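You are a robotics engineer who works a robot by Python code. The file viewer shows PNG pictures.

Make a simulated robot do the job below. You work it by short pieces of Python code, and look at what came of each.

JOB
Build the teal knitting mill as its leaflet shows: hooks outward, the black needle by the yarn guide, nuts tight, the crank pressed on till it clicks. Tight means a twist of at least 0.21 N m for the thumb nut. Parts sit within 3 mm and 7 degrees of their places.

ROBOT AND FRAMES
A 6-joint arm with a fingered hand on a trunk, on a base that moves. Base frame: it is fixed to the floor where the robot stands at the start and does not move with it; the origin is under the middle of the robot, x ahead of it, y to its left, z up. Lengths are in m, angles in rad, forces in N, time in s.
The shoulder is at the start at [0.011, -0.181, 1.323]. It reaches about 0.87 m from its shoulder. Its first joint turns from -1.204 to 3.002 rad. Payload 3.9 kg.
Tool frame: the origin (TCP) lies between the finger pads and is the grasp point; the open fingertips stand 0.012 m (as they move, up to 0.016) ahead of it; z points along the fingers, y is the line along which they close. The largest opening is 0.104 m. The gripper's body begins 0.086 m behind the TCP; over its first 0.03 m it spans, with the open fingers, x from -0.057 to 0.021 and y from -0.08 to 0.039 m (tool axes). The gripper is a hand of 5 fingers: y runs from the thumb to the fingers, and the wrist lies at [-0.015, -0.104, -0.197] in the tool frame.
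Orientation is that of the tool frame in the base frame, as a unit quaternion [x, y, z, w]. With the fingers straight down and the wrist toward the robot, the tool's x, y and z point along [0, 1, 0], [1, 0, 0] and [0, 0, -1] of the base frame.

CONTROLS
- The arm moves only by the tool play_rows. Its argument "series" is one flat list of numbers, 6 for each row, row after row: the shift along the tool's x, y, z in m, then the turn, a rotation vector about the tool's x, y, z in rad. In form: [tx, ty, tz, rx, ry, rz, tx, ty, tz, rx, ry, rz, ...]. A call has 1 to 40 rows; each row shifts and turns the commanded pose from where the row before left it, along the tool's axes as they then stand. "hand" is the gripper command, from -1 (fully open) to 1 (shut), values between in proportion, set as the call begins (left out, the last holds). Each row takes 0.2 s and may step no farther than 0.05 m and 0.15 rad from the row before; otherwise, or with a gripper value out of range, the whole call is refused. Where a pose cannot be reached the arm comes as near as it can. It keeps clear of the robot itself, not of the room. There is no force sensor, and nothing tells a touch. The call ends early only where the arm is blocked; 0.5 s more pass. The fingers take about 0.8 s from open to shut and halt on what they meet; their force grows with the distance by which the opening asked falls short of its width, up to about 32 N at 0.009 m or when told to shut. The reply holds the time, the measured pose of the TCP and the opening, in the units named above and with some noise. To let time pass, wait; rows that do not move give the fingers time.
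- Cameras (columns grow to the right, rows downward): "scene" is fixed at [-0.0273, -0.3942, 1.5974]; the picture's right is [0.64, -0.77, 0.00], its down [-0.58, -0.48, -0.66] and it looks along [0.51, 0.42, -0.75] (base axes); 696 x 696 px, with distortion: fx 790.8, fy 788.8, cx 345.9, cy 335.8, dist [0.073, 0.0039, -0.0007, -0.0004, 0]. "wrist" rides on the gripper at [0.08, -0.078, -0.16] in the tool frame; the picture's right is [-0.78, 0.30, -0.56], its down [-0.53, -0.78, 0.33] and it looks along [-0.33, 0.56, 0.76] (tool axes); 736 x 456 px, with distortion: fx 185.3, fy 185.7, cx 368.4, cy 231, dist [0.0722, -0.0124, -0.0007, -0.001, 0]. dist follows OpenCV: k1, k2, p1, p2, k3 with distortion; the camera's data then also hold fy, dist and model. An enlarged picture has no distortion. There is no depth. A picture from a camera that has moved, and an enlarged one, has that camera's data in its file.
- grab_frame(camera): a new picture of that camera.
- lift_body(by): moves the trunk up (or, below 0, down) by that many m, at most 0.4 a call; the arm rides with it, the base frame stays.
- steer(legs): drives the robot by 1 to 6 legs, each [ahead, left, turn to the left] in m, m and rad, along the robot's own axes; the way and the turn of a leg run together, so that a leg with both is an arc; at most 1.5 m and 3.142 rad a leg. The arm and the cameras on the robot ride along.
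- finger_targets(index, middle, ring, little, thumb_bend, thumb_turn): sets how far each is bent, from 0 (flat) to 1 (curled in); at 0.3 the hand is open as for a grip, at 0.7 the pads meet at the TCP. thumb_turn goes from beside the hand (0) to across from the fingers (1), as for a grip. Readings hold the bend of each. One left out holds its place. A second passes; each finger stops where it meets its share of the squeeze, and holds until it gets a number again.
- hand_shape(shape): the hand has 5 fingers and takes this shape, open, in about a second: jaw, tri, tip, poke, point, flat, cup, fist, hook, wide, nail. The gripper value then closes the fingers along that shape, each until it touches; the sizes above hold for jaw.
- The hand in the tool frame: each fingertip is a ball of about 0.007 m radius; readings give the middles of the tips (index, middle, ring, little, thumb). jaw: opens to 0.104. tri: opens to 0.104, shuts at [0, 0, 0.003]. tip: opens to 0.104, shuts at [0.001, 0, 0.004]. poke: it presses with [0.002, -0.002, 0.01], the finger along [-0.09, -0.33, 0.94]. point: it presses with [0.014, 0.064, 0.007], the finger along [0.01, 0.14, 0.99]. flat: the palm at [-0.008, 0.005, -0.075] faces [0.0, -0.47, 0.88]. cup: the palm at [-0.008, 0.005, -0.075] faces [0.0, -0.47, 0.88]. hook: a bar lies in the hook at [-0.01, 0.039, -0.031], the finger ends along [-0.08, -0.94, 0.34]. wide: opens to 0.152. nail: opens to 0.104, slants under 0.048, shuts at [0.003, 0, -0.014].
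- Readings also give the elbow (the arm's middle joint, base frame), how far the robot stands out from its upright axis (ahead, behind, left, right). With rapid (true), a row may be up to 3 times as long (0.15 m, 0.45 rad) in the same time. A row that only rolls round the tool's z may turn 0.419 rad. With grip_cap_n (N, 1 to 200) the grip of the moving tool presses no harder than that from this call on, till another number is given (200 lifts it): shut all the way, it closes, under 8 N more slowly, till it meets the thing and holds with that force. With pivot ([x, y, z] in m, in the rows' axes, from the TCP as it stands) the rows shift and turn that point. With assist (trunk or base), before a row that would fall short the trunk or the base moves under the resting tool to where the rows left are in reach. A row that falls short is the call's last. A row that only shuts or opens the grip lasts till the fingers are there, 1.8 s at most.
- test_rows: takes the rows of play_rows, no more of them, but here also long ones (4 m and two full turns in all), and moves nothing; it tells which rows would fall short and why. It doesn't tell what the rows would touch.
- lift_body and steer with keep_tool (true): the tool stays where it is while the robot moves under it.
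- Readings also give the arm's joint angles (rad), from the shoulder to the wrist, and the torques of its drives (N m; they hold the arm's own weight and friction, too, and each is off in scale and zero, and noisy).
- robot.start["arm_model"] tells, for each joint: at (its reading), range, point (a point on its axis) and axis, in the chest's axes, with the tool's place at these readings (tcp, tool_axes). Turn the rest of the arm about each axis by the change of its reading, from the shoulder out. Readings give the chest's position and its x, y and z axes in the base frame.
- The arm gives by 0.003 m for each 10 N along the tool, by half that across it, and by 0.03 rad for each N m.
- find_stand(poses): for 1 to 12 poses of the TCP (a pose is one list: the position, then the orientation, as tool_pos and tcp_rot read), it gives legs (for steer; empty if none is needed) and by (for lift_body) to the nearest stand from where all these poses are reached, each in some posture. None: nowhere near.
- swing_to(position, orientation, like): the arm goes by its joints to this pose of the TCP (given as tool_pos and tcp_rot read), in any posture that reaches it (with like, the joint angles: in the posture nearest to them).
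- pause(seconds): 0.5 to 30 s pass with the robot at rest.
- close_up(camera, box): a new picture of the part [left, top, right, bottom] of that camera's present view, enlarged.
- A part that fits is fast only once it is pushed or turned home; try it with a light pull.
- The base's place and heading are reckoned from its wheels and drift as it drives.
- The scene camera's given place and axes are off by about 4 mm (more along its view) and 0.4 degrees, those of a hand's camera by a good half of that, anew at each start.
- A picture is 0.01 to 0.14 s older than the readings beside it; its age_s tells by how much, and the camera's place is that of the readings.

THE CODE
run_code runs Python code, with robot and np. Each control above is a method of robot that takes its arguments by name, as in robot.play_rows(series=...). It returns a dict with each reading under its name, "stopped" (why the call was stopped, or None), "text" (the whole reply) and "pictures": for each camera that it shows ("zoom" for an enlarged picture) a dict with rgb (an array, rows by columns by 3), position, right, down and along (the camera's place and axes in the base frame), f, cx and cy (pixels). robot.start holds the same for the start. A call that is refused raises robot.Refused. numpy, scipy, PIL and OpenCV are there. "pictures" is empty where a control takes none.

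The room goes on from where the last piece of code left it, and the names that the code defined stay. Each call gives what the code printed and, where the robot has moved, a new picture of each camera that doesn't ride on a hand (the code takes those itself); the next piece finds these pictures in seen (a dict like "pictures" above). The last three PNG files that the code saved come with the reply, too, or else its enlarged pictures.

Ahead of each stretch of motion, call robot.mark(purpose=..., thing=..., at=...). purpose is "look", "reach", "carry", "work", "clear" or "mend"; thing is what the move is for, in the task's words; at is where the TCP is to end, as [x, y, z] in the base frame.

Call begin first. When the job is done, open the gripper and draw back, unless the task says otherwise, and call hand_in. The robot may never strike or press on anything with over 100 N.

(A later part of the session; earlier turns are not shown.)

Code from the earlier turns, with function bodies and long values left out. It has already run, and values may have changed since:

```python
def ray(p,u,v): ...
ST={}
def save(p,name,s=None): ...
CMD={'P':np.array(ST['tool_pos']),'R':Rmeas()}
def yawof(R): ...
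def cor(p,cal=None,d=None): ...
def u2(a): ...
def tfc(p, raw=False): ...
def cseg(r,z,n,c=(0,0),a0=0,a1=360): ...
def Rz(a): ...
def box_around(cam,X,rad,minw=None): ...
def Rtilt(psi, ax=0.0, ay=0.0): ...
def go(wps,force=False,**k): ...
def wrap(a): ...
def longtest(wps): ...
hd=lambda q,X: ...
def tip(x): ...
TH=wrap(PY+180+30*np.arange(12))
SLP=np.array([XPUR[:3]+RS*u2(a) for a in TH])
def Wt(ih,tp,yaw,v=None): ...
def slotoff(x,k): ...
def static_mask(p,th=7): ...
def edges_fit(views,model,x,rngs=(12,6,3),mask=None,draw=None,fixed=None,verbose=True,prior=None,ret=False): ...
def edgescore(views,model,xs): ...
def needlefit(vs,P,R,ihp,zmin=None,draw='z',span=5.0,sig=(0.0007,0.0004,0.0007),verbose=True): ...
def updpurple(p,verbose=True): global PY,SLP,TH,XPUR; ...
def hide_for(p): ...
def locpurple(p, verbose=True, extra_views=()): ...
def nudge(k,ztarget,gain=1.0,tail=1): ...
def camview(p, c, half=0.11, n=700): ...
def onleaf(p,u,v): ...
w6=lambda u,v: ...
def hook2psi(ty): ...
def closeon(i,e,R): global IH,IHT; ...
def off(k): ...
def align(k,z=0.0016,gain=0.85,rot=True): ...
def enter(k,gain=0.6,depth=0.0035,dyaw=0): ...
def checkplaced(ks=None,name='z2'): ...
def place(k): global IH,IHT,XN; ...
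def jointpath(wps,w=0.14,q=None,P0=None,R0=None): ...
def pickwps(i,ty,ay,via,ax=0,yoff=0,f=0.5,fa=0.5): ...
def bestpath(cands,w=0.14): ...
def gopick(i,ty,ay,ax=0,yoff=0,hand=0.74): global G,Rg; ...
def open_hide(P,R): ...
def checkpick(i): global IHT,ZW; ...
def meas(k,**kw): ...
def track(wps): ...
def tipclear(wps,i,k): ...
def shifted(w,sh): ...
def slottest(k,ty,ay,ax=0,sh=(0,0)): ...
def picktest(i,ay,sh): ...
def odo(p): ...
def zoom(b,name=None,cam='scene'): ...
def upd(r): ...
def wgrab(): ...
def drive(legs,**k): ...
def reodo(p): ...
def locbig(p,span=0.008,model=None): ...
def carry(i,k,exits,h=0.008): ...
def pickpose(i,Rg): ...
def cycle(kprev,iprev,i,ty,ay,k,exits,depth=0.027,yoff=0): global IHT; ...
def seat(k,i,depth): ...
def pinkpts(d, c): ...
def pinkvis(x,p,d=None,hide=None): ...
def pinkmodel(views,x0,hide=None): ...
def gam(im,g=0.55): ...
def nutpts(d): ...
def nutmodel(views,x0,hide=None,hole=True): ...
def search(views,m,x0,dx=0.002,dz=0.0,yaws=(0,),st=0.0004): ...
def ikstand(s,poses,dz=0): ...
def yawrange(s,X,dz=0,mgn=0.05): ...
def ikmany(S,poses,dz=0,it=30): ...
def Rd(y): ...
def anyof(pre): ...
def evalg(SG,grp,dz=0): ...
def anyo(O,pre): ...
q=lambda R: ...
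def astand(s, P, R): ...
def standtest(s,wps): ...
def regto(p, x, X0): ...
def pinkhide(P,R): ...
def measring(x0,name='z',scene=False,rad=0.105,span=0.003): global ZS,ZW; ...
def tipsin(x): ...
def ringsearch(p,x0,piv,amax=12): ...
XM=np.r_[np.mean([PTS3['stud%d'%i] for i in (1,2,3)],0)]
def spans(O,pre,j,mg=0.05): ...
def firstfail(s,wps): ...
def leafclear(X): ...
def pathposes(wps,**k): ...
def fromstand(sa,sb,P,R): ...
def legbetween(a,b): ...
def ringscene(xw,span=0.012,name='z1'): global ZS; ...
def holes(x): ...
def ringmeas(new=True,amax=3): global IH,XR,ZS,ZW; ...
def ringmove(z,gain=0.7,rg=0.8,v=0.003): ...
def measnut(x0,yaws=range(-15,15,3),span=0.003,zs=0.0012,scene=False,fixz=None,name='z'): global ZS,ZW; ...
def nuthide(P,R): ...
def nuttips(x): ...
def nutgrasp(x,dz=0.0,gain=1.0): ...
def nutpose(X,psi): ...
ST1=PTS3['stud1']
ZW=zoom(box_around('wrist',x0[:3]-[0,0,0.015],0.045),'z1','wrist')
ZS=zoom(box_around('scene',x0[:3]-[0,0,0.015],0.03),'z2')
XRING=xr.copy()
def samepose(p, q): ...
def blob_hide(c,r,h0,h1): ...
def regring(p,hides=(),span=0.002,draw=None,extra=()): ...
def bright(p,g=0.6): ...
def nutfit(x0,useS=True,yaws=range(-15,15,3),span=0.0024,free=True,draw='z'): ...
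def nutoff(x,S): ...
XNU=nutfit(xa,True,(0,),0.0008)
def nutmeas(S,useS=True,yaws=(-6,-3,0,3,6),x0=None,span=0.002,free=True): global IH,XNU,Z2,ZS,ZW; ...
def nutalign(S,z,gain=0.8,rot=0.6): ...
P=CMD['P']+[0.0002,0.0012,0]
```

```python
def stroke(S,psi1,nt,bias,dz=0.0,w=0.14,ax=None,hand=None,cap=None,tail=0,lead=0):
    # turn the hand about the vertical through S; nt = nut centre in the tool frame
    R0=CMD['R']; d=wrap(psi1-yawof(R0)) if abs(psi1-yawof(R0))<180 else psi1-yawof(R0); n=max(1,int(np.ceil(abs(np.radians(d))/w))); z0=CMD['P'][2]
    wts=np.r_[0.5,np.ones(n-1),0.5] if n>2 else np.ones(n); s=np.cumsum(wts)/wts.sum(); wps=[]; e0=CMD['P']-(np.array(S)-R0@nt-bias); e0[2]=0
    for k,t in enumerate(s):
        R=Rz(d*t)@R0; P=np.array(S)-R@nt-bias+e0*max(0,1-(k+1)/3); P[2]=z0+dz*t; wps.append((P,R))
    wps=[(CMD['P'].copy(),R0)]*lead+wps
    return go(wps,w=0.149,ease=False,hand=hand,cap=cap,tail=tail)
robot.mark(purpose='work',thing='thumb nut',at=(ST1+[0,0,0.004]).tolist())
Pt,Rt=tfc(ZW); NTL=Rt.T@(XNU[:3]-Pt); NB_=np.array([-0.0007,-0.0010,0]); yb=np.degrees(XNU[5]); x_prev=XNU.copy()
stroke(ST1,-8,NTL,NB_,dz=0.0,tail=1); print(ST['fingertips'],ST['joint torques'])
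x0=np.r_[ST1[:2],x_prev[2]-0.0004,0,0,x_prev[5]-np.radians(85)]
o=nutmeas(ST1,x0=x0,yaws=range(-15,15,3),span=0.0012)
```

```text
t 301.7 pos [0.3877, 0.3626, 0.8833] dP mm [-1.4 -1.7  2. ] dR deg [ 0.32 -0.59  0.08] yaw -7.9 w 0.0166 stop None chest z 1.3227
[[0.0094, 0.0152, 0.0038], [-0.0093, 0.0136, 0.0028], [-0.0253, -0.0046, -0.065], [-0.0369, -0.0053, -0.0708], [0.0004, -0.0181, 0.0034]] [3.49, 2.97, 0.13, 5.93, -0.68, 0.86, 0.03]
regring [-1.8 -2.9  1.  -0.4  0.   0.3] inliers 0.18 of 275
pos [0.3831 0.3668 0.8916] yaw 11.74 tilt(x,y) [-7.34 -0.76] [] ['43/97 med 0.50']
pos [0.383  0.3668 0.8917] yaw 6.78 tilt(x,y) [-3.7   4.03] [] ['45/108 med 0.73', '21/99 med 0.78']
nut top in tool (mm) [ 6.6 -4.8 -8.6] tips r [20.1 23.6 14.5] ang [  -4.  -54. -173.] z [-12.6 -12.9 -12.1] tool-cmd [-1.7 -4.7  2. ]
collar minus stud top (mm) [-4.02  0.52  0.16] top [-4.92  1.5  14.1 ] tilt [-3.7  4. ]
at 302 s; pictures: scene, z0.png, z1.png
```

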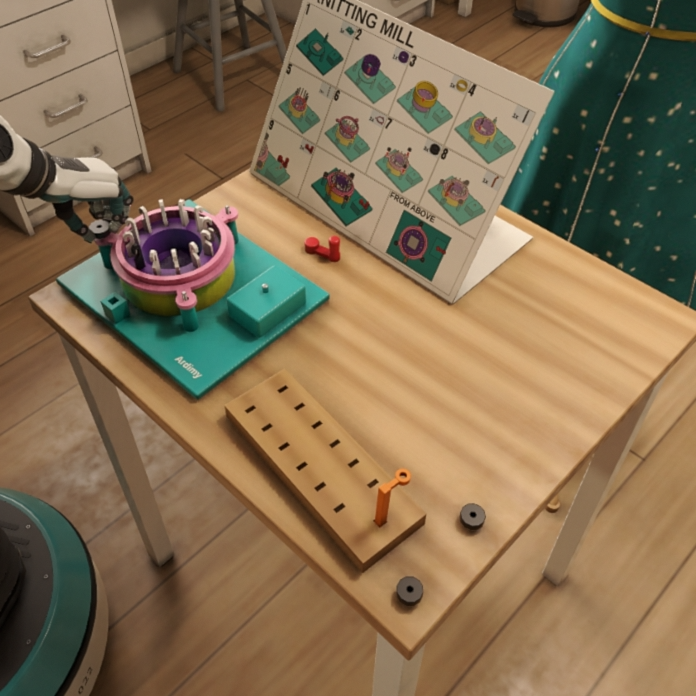

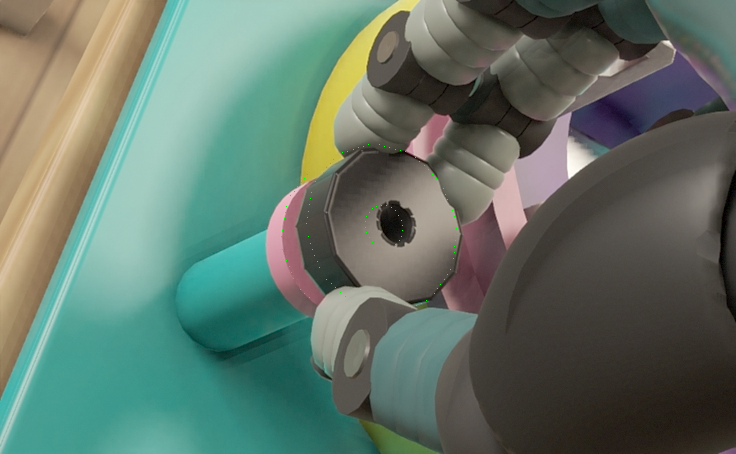

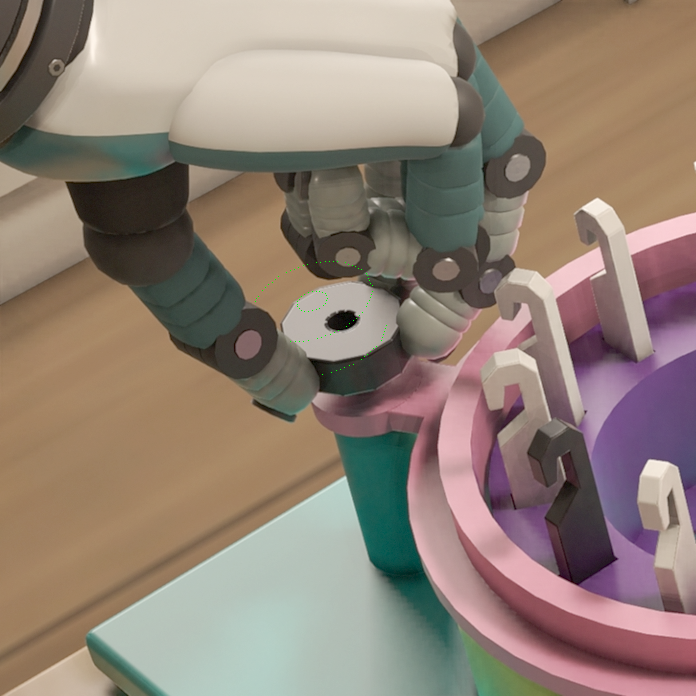

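```python
def nutscene(S,z0,new=True,yaw0=0,draw='z',hide=True):
    global ZS
    if new: ZS=zoom(box_around('scene',[S[0],S[1],z0-0.008],0.03),None)
    p=bright(ZS,0.7); h=nuthide(CMD['P']+[0,0,0.001],CMD['R']) if hide else None; x0=np.r_[S[0],S[1],z0,0,0,np.radians(yaw0)]; m=nutmodel([p],x0,h)
    x=search([p],m,x0,0.0004,0.003,range(-15,15,2)); m=nutmodel([p],x,h); d=S[:2]-cor(p)['position'][:2]; d/=np.linalg.norm(d)
    x,fr=edges_fit([p],m,x,rngs=(4,2.5,2),fixed=[3,4],prior=lambda x:np.r_[(x[:2]-S[:2])@d/0.00002,(x[:2]-S[:2])/0.002],draw=draw,ret=True,verbose=False)
    print('nut: top z %.4f yaw %.1f off %s fit %.2f'%(x[2],np.degrees(x[5]),((x[:2]-S[:2])*1e3).round(1),fr[0])); return x
def nutwrist(x0,new=True,draw='w'):
    global ZW
    if new: ZW=zoom(box_around('wrist',x0[:3]-[0,0,0.01],0.04),None,'wrist')
    ZW.pop('d',None); p=bright(ZW); P,R=tfc(ZW); h=nuthide(P,R); x0=x0.copy(); x0[3:5]=0; m=nutmodel([p],x0,h); x=search([p],m,x0,0.0032,0.002,range(-15,15,3)); m=nutmodel([p],x,h)
    x=edges_fit([p],m,x,rngs=(5,3,2),prior=lambda x:np.r_[x[3:5]/0.02,(x[2]-x0[2]-0.001)/0.001],draw=draw,verbose=False); nuttips(x); print('wrist: z %.4f yaw %.1f'%(x[2],np.degrees(x[5])),'off',((x-x0)[:2]*1e3).round(1),'tilt',np.degrees(x[3:5]).round(1)); return x
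xs=nutscene(ST1,0.8838,False,25); xw=nutwrist(xs,False)
```

```text
nut: top z 0.8835 yaw 27.0 off [-0.  0.] fit 0.86
nut top in tool (mm) [ 1.5 -0.2 -2.4] tips r [17.6 17.8 17.5] ang [ -7. -71. 150.] z [-5.3 -4.2 -6.9] tool-cmd [-0.  -1.8  1. ]
wrist: z 0.8847 yaw 26.0 off [ 1.1 -1.3] tilt [1.4 0.3]
at 302 s; pictures: z0.png, w0.png
```

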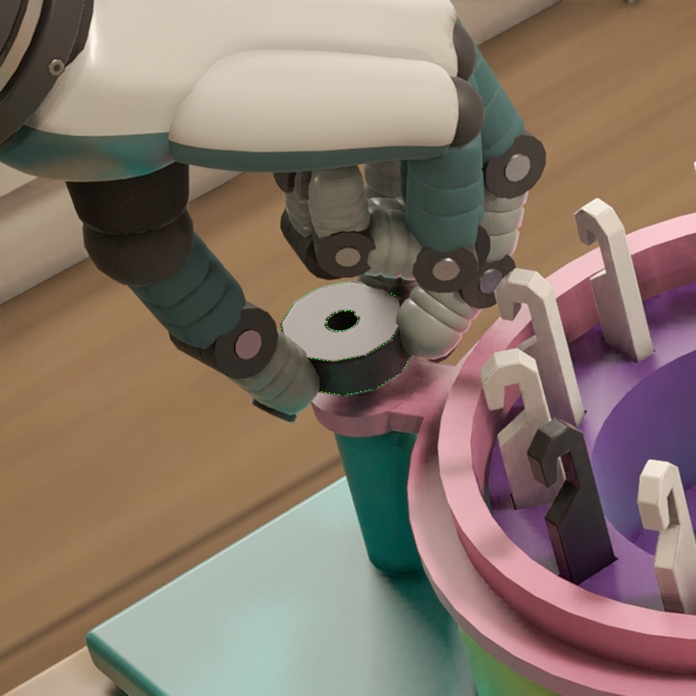

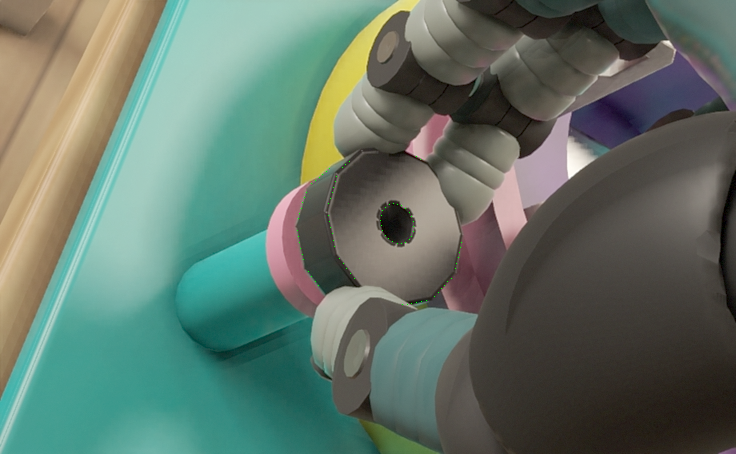

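```python
NTL=np.array([0.0004,0.0002,-0.0005]); NB_=np.array([-0.0010,-0.0008,0]); NLOG=[(0,0.8843,110.0),(85,xs[2],np.degrees(xs[5]))]
def back(S,psi,ztop):
    P=CMD['P'].copy(); R0=CMD['R']; z1=ztop+0.0005
    # first row: fingers open while the hand eases upward
    d=psi-yawof(R0); n=int(np.ceil(abs(np.radians(d))/0.148)); wts=np.r_[0.5,np.ones(n-1),0.5]; s=np.cumsum(wts)/wts.sum(); wps=[]
    for t in np.r_[0,0,s]:
        R=Rz(d*t)@R0; Q=np.array(S)-R@NTL-NB_; Q[2]=z1; wps.append((Q,R))
    wps[0]=((P+wps[0][0])/2,R0)
    return go(wps,w=0.1495,ease=False,hand=0.40)
back(ST1,79,xs[2]); print(ST['fingertips'])
xw=nutwrist(xs); save(bright(zoom(box_around('scene',ST1,0.03),None)),'z1')
```

```text
t 304.9 pos [0.3883, 0.3643, 0.8822] dP mm [-1.  -1.6 -1.8] dR deg [ 0.3  -0.31 -0.17] yaw 78.8 w 0.0306 stop None chest z 1.3228
[[0.0096, 0.0232, 0.004], [-0.0093, 0.0226, 0.0039], [-0.0253, -0.0073, -0.0543], [-0.0355, -0.009, -0.0624], [-0.0002, -0.0236, 0.0029]]
nut top in tool (mm) [ 1.4 -0.2 -2.7] tips r [25.  25.5 23.2] ang [  70.   26. -124.] z [-5.7 -5.2 -6.8] tool-cmd [-0.7 -1.4 -2.9]
wrist: z 0.8838 yaw 27.7 off [-0.8 -0.9] tilt [0.4 0.9]
at 305 s; pictures: scene, w0.png, z1.png
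```

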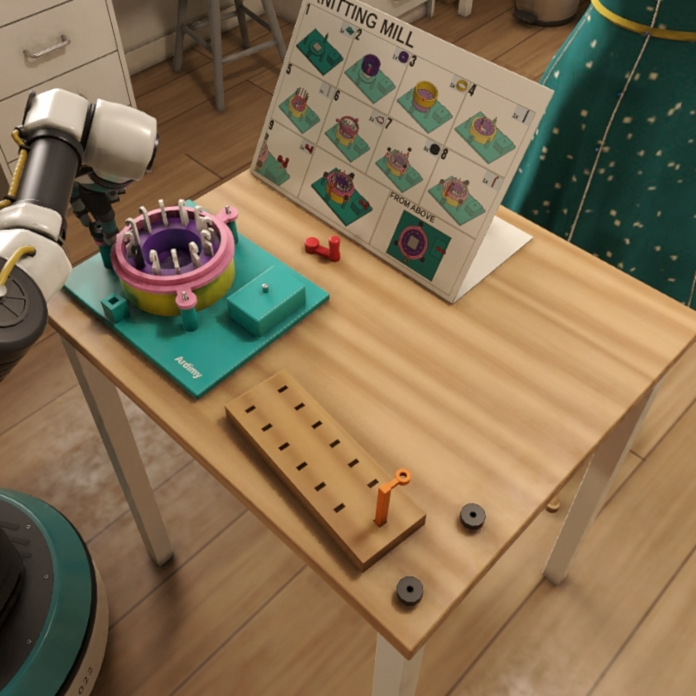

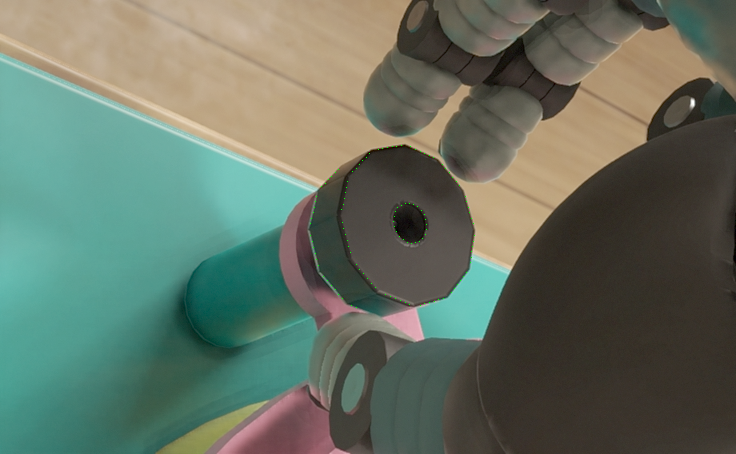

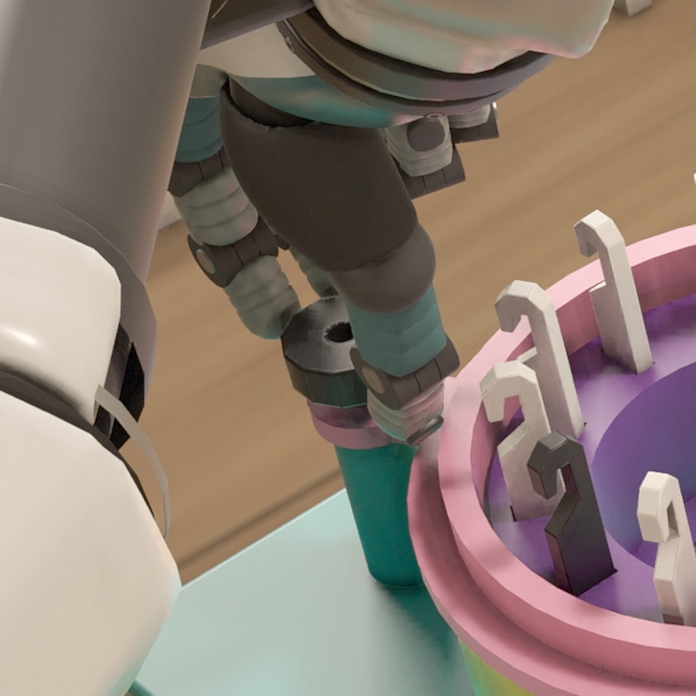

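```python
def fwd(S,psi,dz,cap=15,lift=0.0):
    R0=CMD['R']; d=psi-yawof(R0); n=int(np.ceil(abs(np.radians(d))/0.148)); wts=np.r_[0.5,np.ones(n-1),0.5]; s=np.cumsum(wts)/wts.sum(); z0=CMD['P'][2]+lift; wps=[]
    for t in np.r_[0,0,s]:
        R=Rz(d*t)@R0; Q=np.array(S)-R@NTL-NB_; Q[2]=z0+dz*t; wps.append((Q,R))
    wps[1]=(wps[1][0]+[0,0,-0.00005],R0)
    return go(wps,w=0.1495,ease=False,hand=1,cap=cap)
NTL=np.array([0.0008,0.0000,-0.0005])
fwd(ST1,-8,-0.0016,15,0.0008); print(ST['fingertips'],ST['joint torques'])
xs=nutscene(ST1,xs[2]-0.0005,True,27-87); xw=nutwrist(xs)
```

```text
t 308.3 pos [0.3889, 0.3613, 0.8829] dP mm [ 0.1 -4.  -0.3] dR deg [-0.02 -0.73  0.07] yaw -7.9 w 0.016 stop None chest z 1.3225
[[0.009, 0.0146, 0.0049], [-0.0079, 0.0122, 0.004], [-0.0254, -0.0054, -0.0665], [-0.0368, -0.0062, -0.0714], [-0.0013, -0.019, 0.0037]] [4.33, 1.81, 0.11, 6.88, -0.33, 0.72, 0.13]
nut: top z 0.8833 yaw -57.5 off [ 0. -0.] fit 0.86
nut top in tool (mm) [ 1.3  0.2 -0. ] tips r [16.6 15.3 19. ] ang [  78.   13. -122.] z [-3.8 -3.  -5.2] tool-cmd [-0.3 -3.4 -0.2]
wrist: z 0.8831 yaw -57.9 off [ 1.  -2.2] tilt [-0.2  1.5]
at 308 s; pictures: scene, z0.png, w0.png
```

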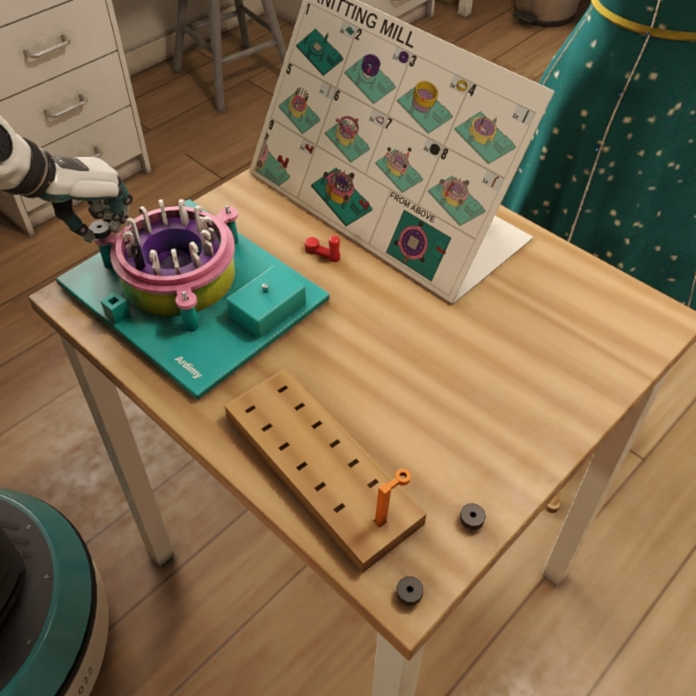

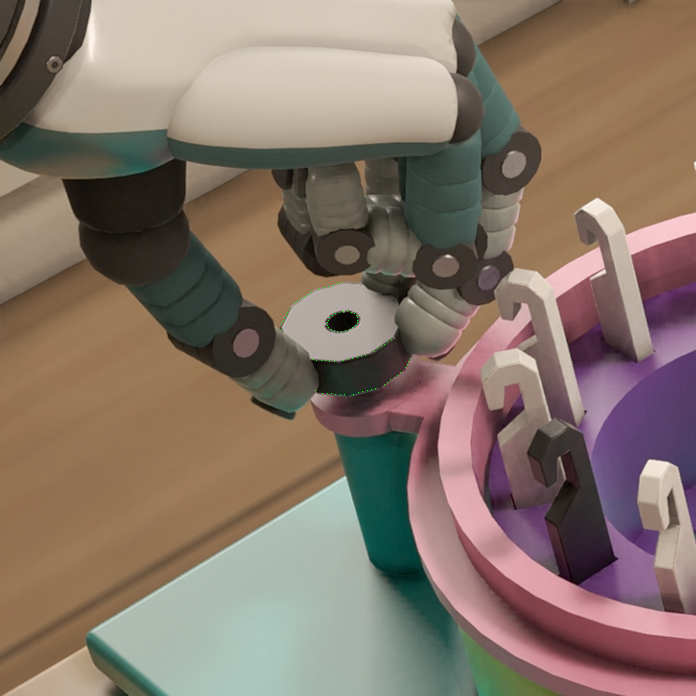

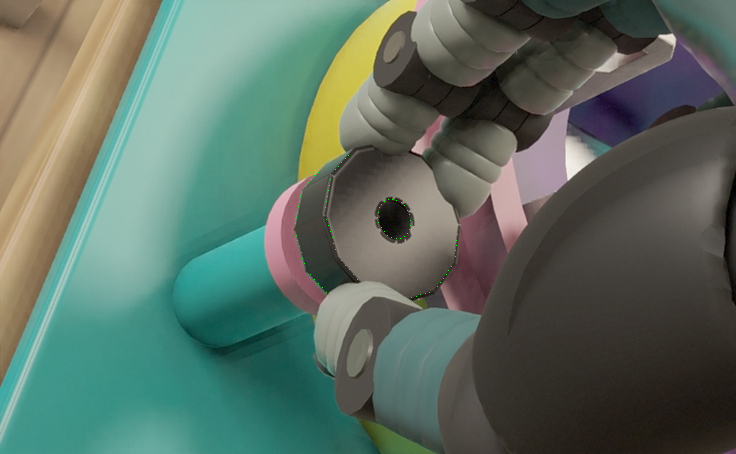

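```python
NLOG.append((172,xs[2],np.degrees(xs[5])))
Pt,Rt=tfc(ZW); Pt=Pt-np.r_[(xw-xs)[:3]]
def ontool(uv,xt):
    o,d=ray(cor(ZS),*uv); o=Rt.T@(o-Pt); d=Rt.T@d; return (o+d*(xt-o[0])/d[0]).round(4)
for n,uv,xt in [('thumb IP',(245,343),-0.009),('mid DIP',(487,277),-0.016),('mid PIP',(513,165),-0.017),('ring PIP',(444,266),-0.034),('ring DIP',(345,254),-0.032),('nail',(292,415),-0.004),('nail2',(252,402),0.003)]: print(n,ontool(uv,xt))
NEED_=np.vstack([[SLP[k]+r*u2(TH[k])+t*u2(TH[k]+90)+[0,0,z] for r,z in ((0.006,0.036),(0.003,0.041),(-0.003,0.041),(-0.006,0.037),(0.006,0.03),(0.006,0.02),(0.006,0.01)) for t in (-0.0025,0.0025)] for k in range(12)])
RIM_=XRING[:3]+cseg(0.0729,0.0178,360)[0]
def segd(X,a,b): a,b=np.array(a),np.array(b); t=np.clip((X-a)@(b-a)/((b-a)@(b-a)),0,1); return np.linalg.norm(X-a-t[:,None]*(b-a),axis=1)
print(SLP[0],ST['fingertips'])
```

```text
thumb IP [-0.009  -0.0253 -0.0173]
mid DIP [-0.016   0.0295 -0.0057]
mid PIP [-0.017   0.0433 -0.0311]
ring PIP [-0.034   0.0145 -0.0307]
ring DIP [-0.032  -0.0048 -0.0454]
nail [-0.004 -0.02   0.012]
nail2 [ 0.003  -0.0253  0.0091]
[0.3805 0.2788 0.8653] [[0.009, 0.0146, 0.0049], [-0.0079, 0.0122, 0.004], [-0.0254, -0.0054, -0.0665], [-0.0368, -0.0062, -0.0714], [-0.0013, -0.019, 0.0037]]
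at 308 s; pictures: none, as the robot has not moved
```

```python
CAPO={'thumb':[((0,-0.0236,0.003),(0,-0.030,-0.0173),0.0075),((0,-0.030,-0.0173),(-0.002,-0.043,-0.05),0.0095),((-0.004,-0.027,0.011),(0.004,-0.027,0.011),0.0025)],
 'fing':[c for x in (0.009,-0.009) for c in (((x,0.023,0.004),(x,0.036,-0.007),0.0072),((x,0.036,-0.007),(x,0.047,-0.032),0.0082),((x-0.003,0.024,0.011),(x+0.003,0.024,0.011),0.002))],
 'curl':[((-0.026,0.0145,-0.0307),(-0.025,-0.005,-0.045),0.0085),((-0.026,0.0145,-0.0307),(-0.027,0.035,-0.07),0.009),((-0.042,0.005,-0.042),(-0.04,-0.01,-0.055),0.0085)]}
def handclear(P,R,caps=CAPO,obs=None):
    out={}
    for n,cs in caps.items():
        out[n]=tuple(round(1e3*min((segd((O-P)@R,a,b)-r).min() for a,b,r in cs),1) for O in (obs or (NEED_,RIM_)))
    return {k:tuple(map(float,v)) for k,v in out.items()}
for z in (0.8828,0.8797):
    for psi in (100,92,85,79,27,-8,-15,-22,-30): print(z,psi,handclear(np.r_[ST1[:2],z],Rtilt(psi,-3)))
```

```text
0.8828 100 {'thumb': (2.4, -1.3), 'fing': (55.8, 41.6), 'curl': (33.6, 42.6)}
0.8828 92 {'thumb': (6.4, 0.2), 'fing': (54.2, 39.6), 'curl': (30.2, 40.6)}
0.8828 85 {'thumb': (10.2, 1.8), 'fing': (52.5, 37.7), 'curl': (27.3, 38.4)}
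0.8828 79 {'thumb': (12.5, 3.5), 'fing': (50.9, 35.8), 'curl': (24.9, 36.6)}
0.8828 27 {'thumb': (38.8, 23.4), 'fing': (32.2, 15.0), 'curl': (10.4, 28.2)}
0.8828 -8 {'thumb': (50.1, 35.7), 'fing': (10.1, 1.9), 'curl': (9.0, 28.1)}
0.8828 -15 {'thumb': (51.8, 37.7), 'fing': (7.0, 0.1), 'curl': (10.2, 28.1)}
0.8828 -22 {'thumb': (53.3, 39.4), 'fing': (5.7, -1.2), 'curl': (12.3, 28.2)}
0.8828 -30 {'thumb': (54.8, 41.0), 'fing': (4.0, -2.3), 'curl': (15.3, 28.4)}
0.8797 100 {'thumb': (1.5, -2.3), 'fing': (55.7, 41.5), 'curl': (31.5, 40.1)}
0.8797 92 {'thumb': (5.7, -0.8), 'fing': (54.0, 39.5), 'curl': (27.8, 38.1)}
0.8797 85 {'thumb': (9.8, 1.0), 'fing': (52.4, 37.6), 'curl': (25.0, 36.0)}
0.8797 79 {'thumb': (11.2, 2.8), 'fing': (50.8, 35.7), 'curl': (22.6, 34.1)}
0.8797 27 {'thumb': (38.8, 23.4), 'fing': (32.0, 14.9), 'curl': (7.4, 25.1)}
0.8797 -8 {'thumb': (50.1, 35.7), 'fing': (9.5, 0.7), 'curl': (7.5, 25.0)}
0.8797 -15 {'thumb': (51.8, 37.7), 'fing': (6.2, -1.5), 'curl': (8.7, 25.0)}
0.8797 -22 {'thumb': (53.3, 39.4), 'fing': (4.7, -3.1), 'curl': (10.7, 25.1)}
0.8797 -30 {'thumb': (54.7, 41.0), 'fing': (4.2, -4.3), 'curl': (13.8, 25.3)}
at 308 s; pictures: none, as the robot has not moved
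```

```python
import io,contextlib
def quiet(f,*a,**k):
    with contextlib.redirect_stdout(io.StringIO()) as s: r=f(*a,**k)
    if 'STOPPED' in s.getvalue() or 'OFF TARGET' in s.getvalue(): print(s.getvalue()); raise Exception('motion stopped')
    return r
def screw(S,p0,p1,n,zstop,cap=15,zoff=0.0015,dz=-0.0018,meas=None):
    global xs,xw
    for it in range(n):
        quiet(back,S,p0,xs[2]+zoff-0.0005); tq0=ST['joint torques'][-1]; quiet(fwd,S,p1,dz,cap)
        y0=np.degrees(xs[5])-(p0-p1); z0=xs[2]
        xs=quiet(meas or nutscene,S,z0-0.0003,True,y0); NLOG.append((NLOG[-1][0]+p0-p1,xs[2],np.degrees(xs[5])))
        print('t %.0f turned %d z %.4f lag %.1f off %s J7 %.2f (open %.2f) dP %s w %.4f'%(ST['time'],NLOG[-1][0],xs[2],wrap(np.degrees(xs[5])-y0),((xs[:2]-S[:2])*1e3).round(1),ST['joint torques'][-1],tq0,((ST['tool_pos']-CMD['P'])*1e3).round(1),ST['gripper_width']))
        if xs[2]<zstop or abs(wrap(np.degrees(xs[5])-y0))>6: break
    xw=nutwrist(xs)
NB_=np.array([-0.0009,-0.0010,0])
screw(ST1,80,-7,5,0.8808)
```

```text
t 316 turned 259 z 0.8830 lag -2.1 off [-0.  0.] J7 0.07 (open 0.00) dP [-1.7 -4.   1.6] w 0.0167
t 324 turned 346 z 0.8828 lag -0.1 off [-0.  0.] J7 0.09 (open 0.00) dP [-0.6 -3.4  1.4] w 0.0193
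t 331 turned 433 z 0.8826 lag -0.7 off [-0.  0.] J7 0.12 (open 0.00) dP [-1.4 -4.6  0.6] w 0.0197
t 339 turned 520 z 0.8823 lag -0.8 off [-0.  0.] J7 0.17 (open 0.00) dP [-1.6 -3.6 -0.6] w 0.0182
t 346 turned 607 z 0.8821 lag 3.5 off [-0.  0.] J7 -0.05 (open 0.00) dP [-1.2 -1.8 -0.7] w 0.0195
nut top in tool (mm) [-0.2  0.  -1.4] tips r [17.8 17.9 19. ] ang [154.  98. -54.] z [-4.3 -2.7 -5.8] tool-cmd [ 1.9 -1.3 -0.5]
wrist: z 0.8829 yaw -134.0 off [ 2.7 -1.3] tilt [0.4 2.3]
at 346 s; pictures: scene, z0.png, w0.png
```

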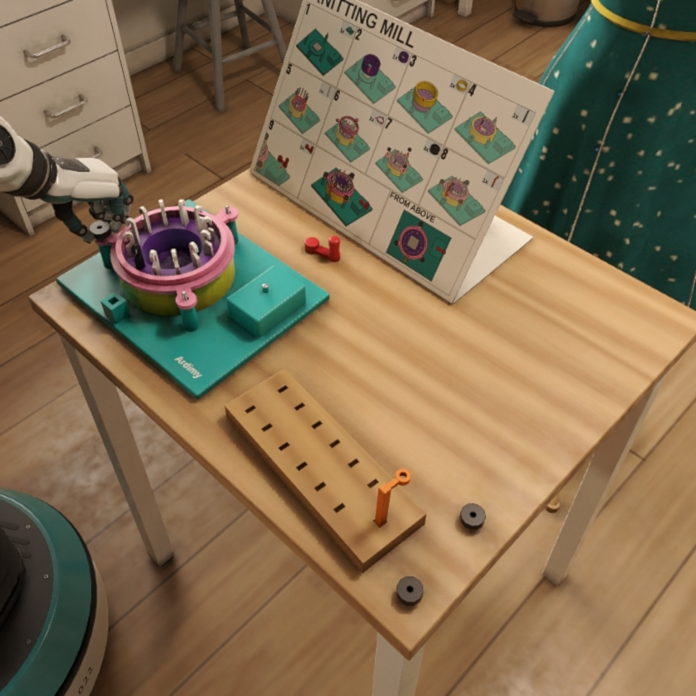

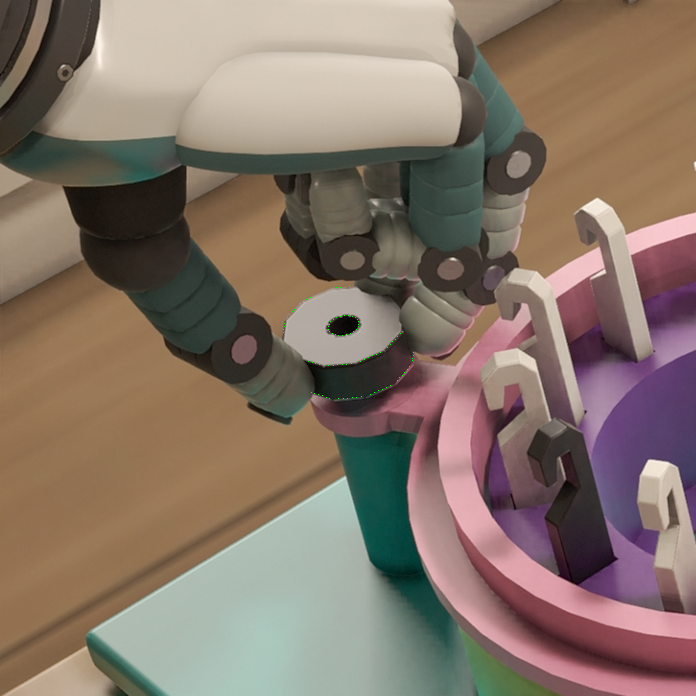

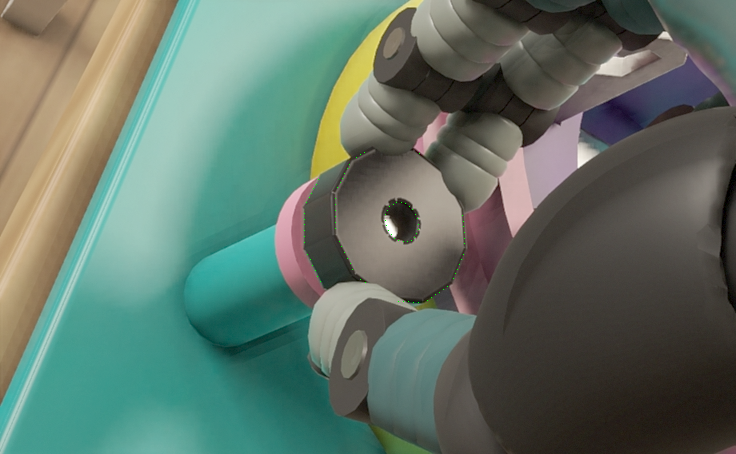

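```python
screw(ST1,80,-6,6,0.8806)
```

```text
t 354 turned 693 z 0.8818 lag 9.3 off [ 0.1 -0. ] J7 -0.03 (open -0.05) dP [-0.2 -3.2  0. ] w 0.0171
nut top in tool (mm) [ 0.5 -0.1 -2.7] tips r [17.9 18.1 18.9] ang [-126.  174.   33.] z [-5.4 -5.8 -6.4] tool-cmd [ 0.7 -1.6 -1.8]
wrist: z 0.8826 yaw 148.9 off [ 1.2 -0.8] tilt [ 0.8 -2. ]
at 354 s; pictures: scene, z0.png, w0.png
```

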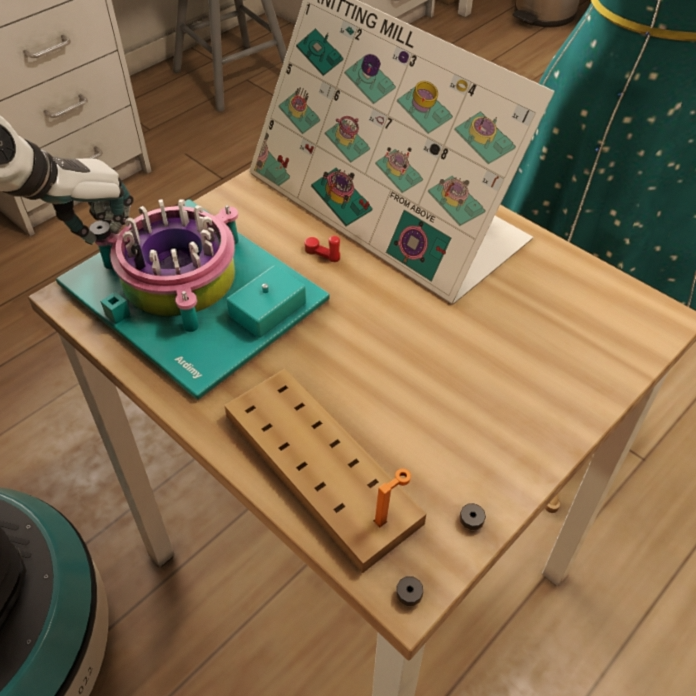

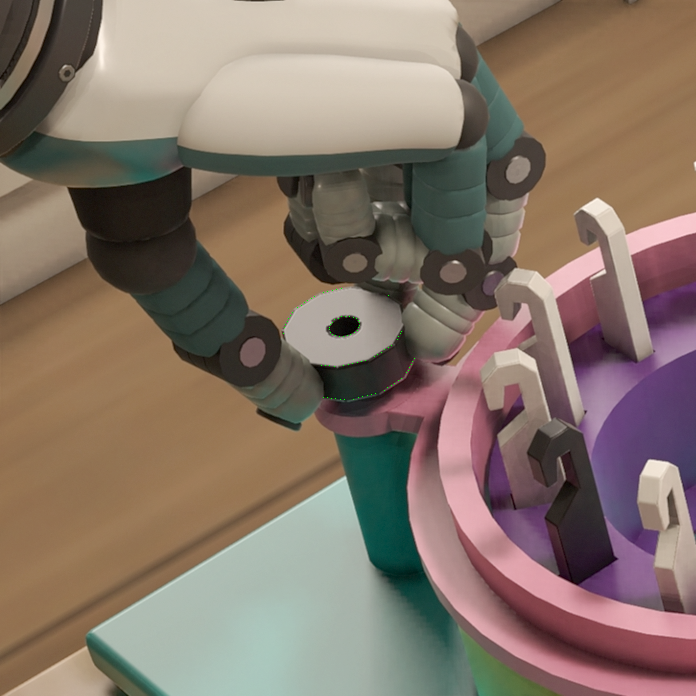

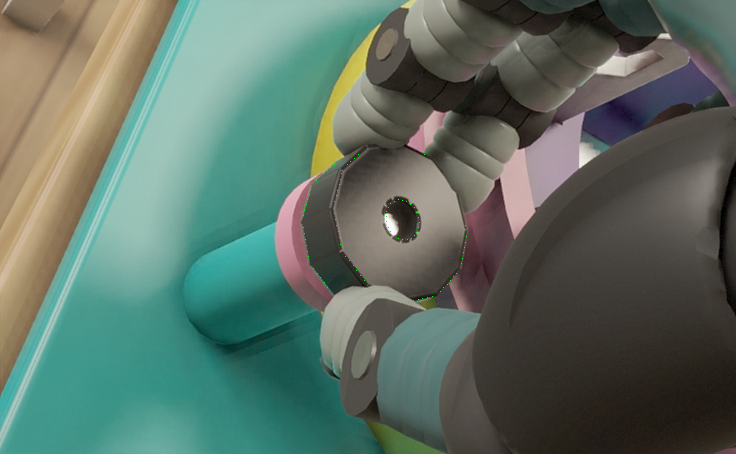

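```python
def screw(S,p0,p1,n,zstop,cap=15,zoff=0.0015,dz=-0.0018,meas=None):
    global xs,xw
    for it in range(n):
        quiet(back,S,p0,xs[2]+zoff-0.0005); tq0=ST['joint torques'][-1]; quiet(fwd,S,p1,dz,cap)
        y0=np.degrees(xs[5])-(p0-p1); z0=xs[2]
        xs=quiet(meas or nutscene,S,z0-0.0003,True,y0); NLOG.append((NLOG[-1][0]+p0-p1,xs[2],np.degrees(xs[5])))
        print('t %.0f turned %d z %.5f lag %.1f off %s J7 %.2f (open %.2f) dP %s w %.4f'%(ST['time'],NLOG[-1][0],xs[2],wrap(np.degrees(xs[5])-y0),((xs[:2]-S[:2])*1e3).round(1),ST['joint torques'][-1],tq0,((ST['tool_pos']-CMD['P'])*1e3).round(1),ST['gripper_width']),np.array(ST['fingertips'])[[0,1,4],0]*1e3)
        if xs[2]<zstop or z0-xs[2]<0.0001 or abs(ST['joint torques'][-1])>0.25 or np.abs(xs[:2]-S[:2]).max()>0.0005: break
    xw=nutwrist(xs)
screw(ST1,80,-6,6,0.8802)
```

```text
t 362 turned 779 z 0.88159 lag 6.5 off [ 0.2 -0.1] J7 0.01 (open -0.08) dP [ 1.4 -4.  -0. ] w 0.0155 [  9.4 -10.   -2. ]
t 369 turned 865 z 0.88134 lag 0.6 off [ 0.2 -0.1] J7 0.09 (open -0.07) dP [-0.  -5.2 -1. ] w 0.0176 [ 9.4 -9.4 -0.7]
t 377 turned 951 z 0.88113 lag -1.2 off [ 0.1 -0.1] J7 0.19 (open -0.08) dP [-1.1 -5.  -1.7] w 0.0176 [10.2 -9.   0.7]
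t 384 turned 1037 z 0.88087 lag -2.6 off [ 0.2 -0.1] J7 0.14 (open -0.05) dP [-0.6 -3.3 -1.4] w 0.0191 [ 8.2 -8.7  0.2]
t 392 turned 1123 z 0.88064 lag -0.4 off [ 0. -0.] J7 0.02 (open -0.02) dP [-1.  -3.9 -1. ] w 0.0205 [ 9.1 -9.2 -1.8]
t 399 turned 1209 z 0.88033 lag -2.8 off [ 0.2 -0.1] J7 0.17 (open -0.04) dP [-1.8 -3.9 -0.5] w 0.0184 [ 9.  -8.9 -0.9]
nut top in tool (mm) [ 2.3  0.  -5. ] tips r [18.1 18.9 18.4] ang [  20.  -38. -172.] z [-7.  -6.1 -9.9] tool-cmd [-0.9 -2.2 -3.1]
wrist: z 0.8823 yaw -4.2 off [-0.3  0.4] tilt [0.  1.1]
at 399 s; pictures: scene, z0.png, w0.png
```

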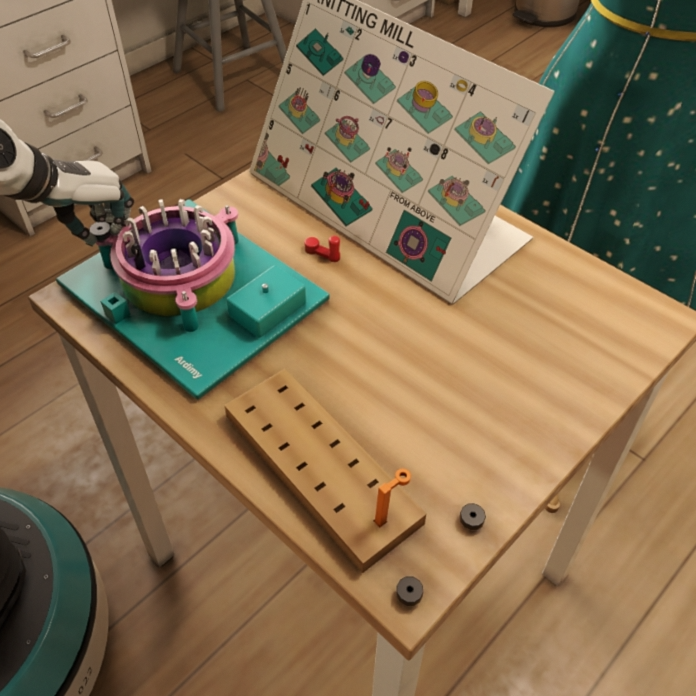

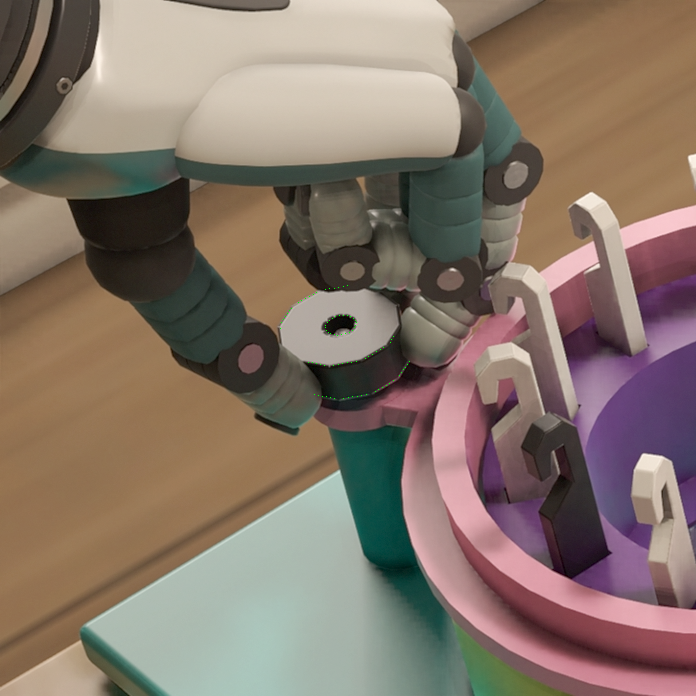

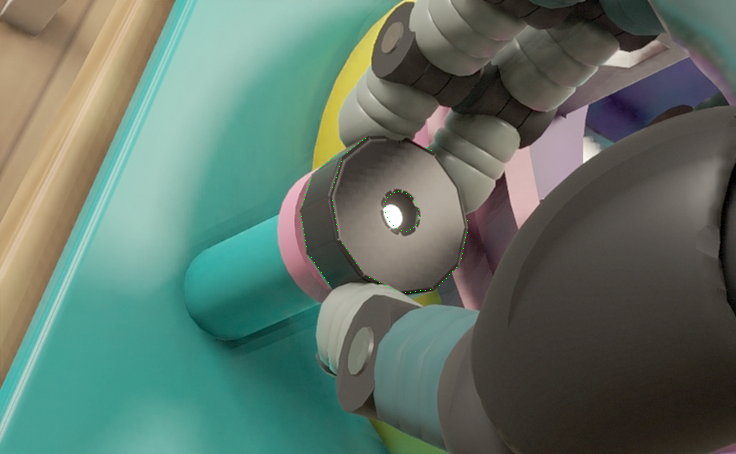

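```python
screw(ST1,80,-5,1,0.879,cap=18,zoff=0.003,dz=-0.0012)
```

```text
t 406 turned 1294 z 0.88023 lag 2.4 off [-0.1  0. ] J7 0.19 (open -0.06) dP [-1.3 -6.  -3.1] w 0.0178 [ 8.6 -9.1 -0.7]
nut top in tool (mm) [ 3.9 -0.2 -4.1] tips r [17.8 18.1 17.6] ang [ 99.  38. -81.] z [-6.7 -6.6 -7.5] tool-cmd [ 0.2 -4.2 -3.9]
wrist: z 0.8824 yaw -89.0 off [ 1.  -0.1] tilt [-0.8  0.7]
at 406 s; pictures: scene, z0.png, w0.png
```

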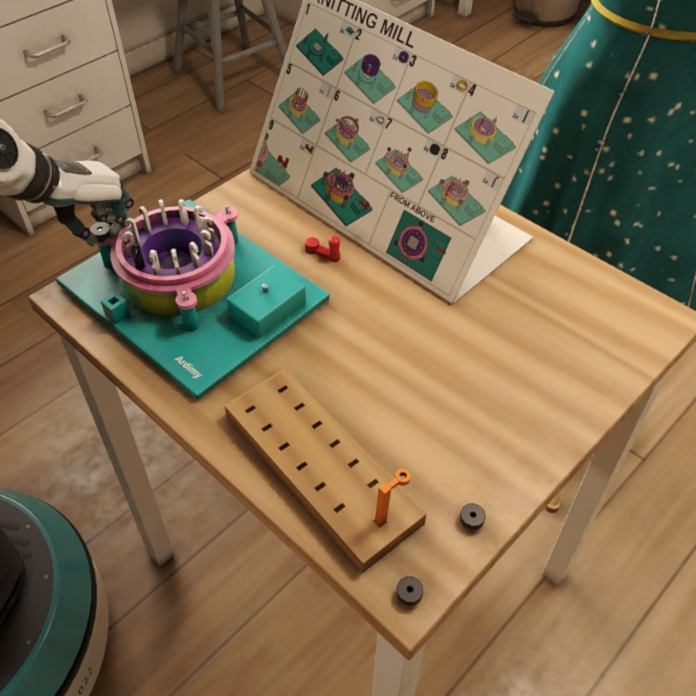

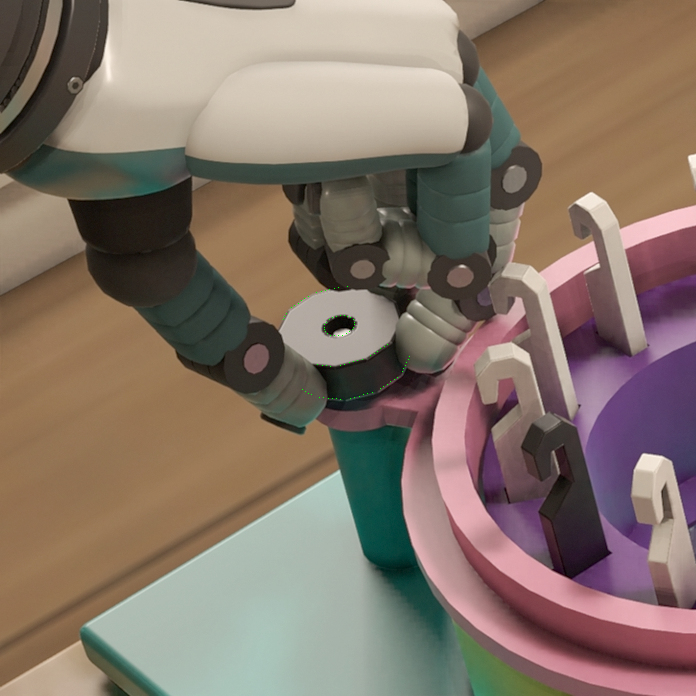

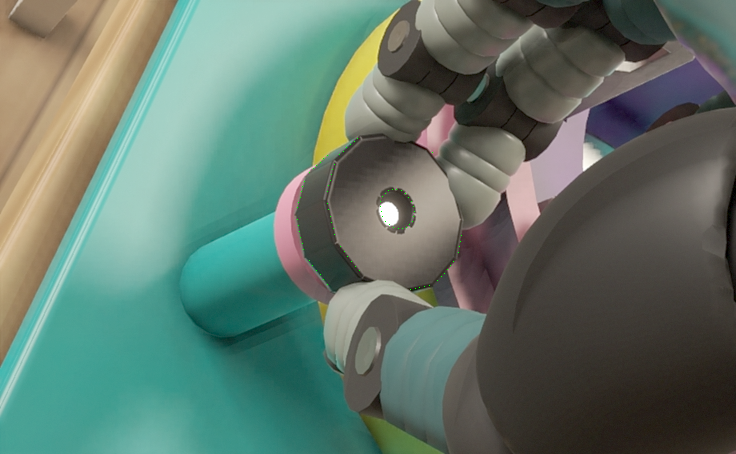

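```python
print(ST['chest position'],ST['robot x, y, heading'],ST['joint torques'],ST['joint angles'],ST['elbow'],CMD['P'])
back(ST1,80,xs[2]+0.0025); print(ST['chest position'],ST['robot x, y, heading'],ST['joint torques'])
Z2=zoom(box_around('wrist',0.6*ST1+0.4*XM,0.075),None,'wrist'); ZW=zoom(box_around('wrist',xs[:3]-[0,0,0.01],0.04),None,'wrist')
regring(Z2,[blob_hide(xs,0.017,xs[2]-0.014,xs[2])]); ZW['d']=Z2['d']; x=nutfit(xs,False,range(-15,15,3),0.0016,False); nuttips(x); print((x-xs)[:3]*1e3)
save(bright(zoom(box_around('scene',ST1,0.03),None)),'z1')
```

```text
[-0.099, 0.4889, 1.3215] [np.float64(-0.0732317599793438), np.float64(0.5072612711415555), np.float64(0.43573267421071094)] [5.75, 1.94, 0.13, 7.28, -0.22, 1.64, 0.19] [-0.276, 0.201, 0.0, 2.105, -0.213, -1.243, 0.641] [-0.0169, 0.2624, 1.0006] [0.3888 0.3655 0.8821]
t 410.2 pos [0.3895, 0.3626, 0.8798] dP mm [-0.1 -3.6 -3.4] dR deg [ 0.39 -0.68 -0.02] yaw 80.0 w 0.0318 stop None chest z 1.3226
[-0.0958, 0.4895, 1.3226] [np.float64(-0.0732317599793438), np.float64(0.5072612711415555), np.float64(0.43573267421071094)] [6.12, 10.58, 0.18, 4.21, -0.2, 0.48, -0.04]
regring [-0.   1.3 -0.8  0.2  0.9  2.8] inliers 0.73 of 89
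pos [0.3874 0.3646 0.8809] yaw -88.32 tilt(x,y) [ 0. -0.] [] ['86/126 med 0.29']
nut top in tool (mm) [ 2.8 -0.3 -2.7] tips r [23.5 27.3 24.8] ang [-176.  140.   -5.] z [-5.7 -5.5 -7.3] tool-cmd [ 0.7 -1.7 -5. ]
[-0.4535 -0.7178  0.7072]
at 410 s; pictures: scene, z0.png, z1.png
```

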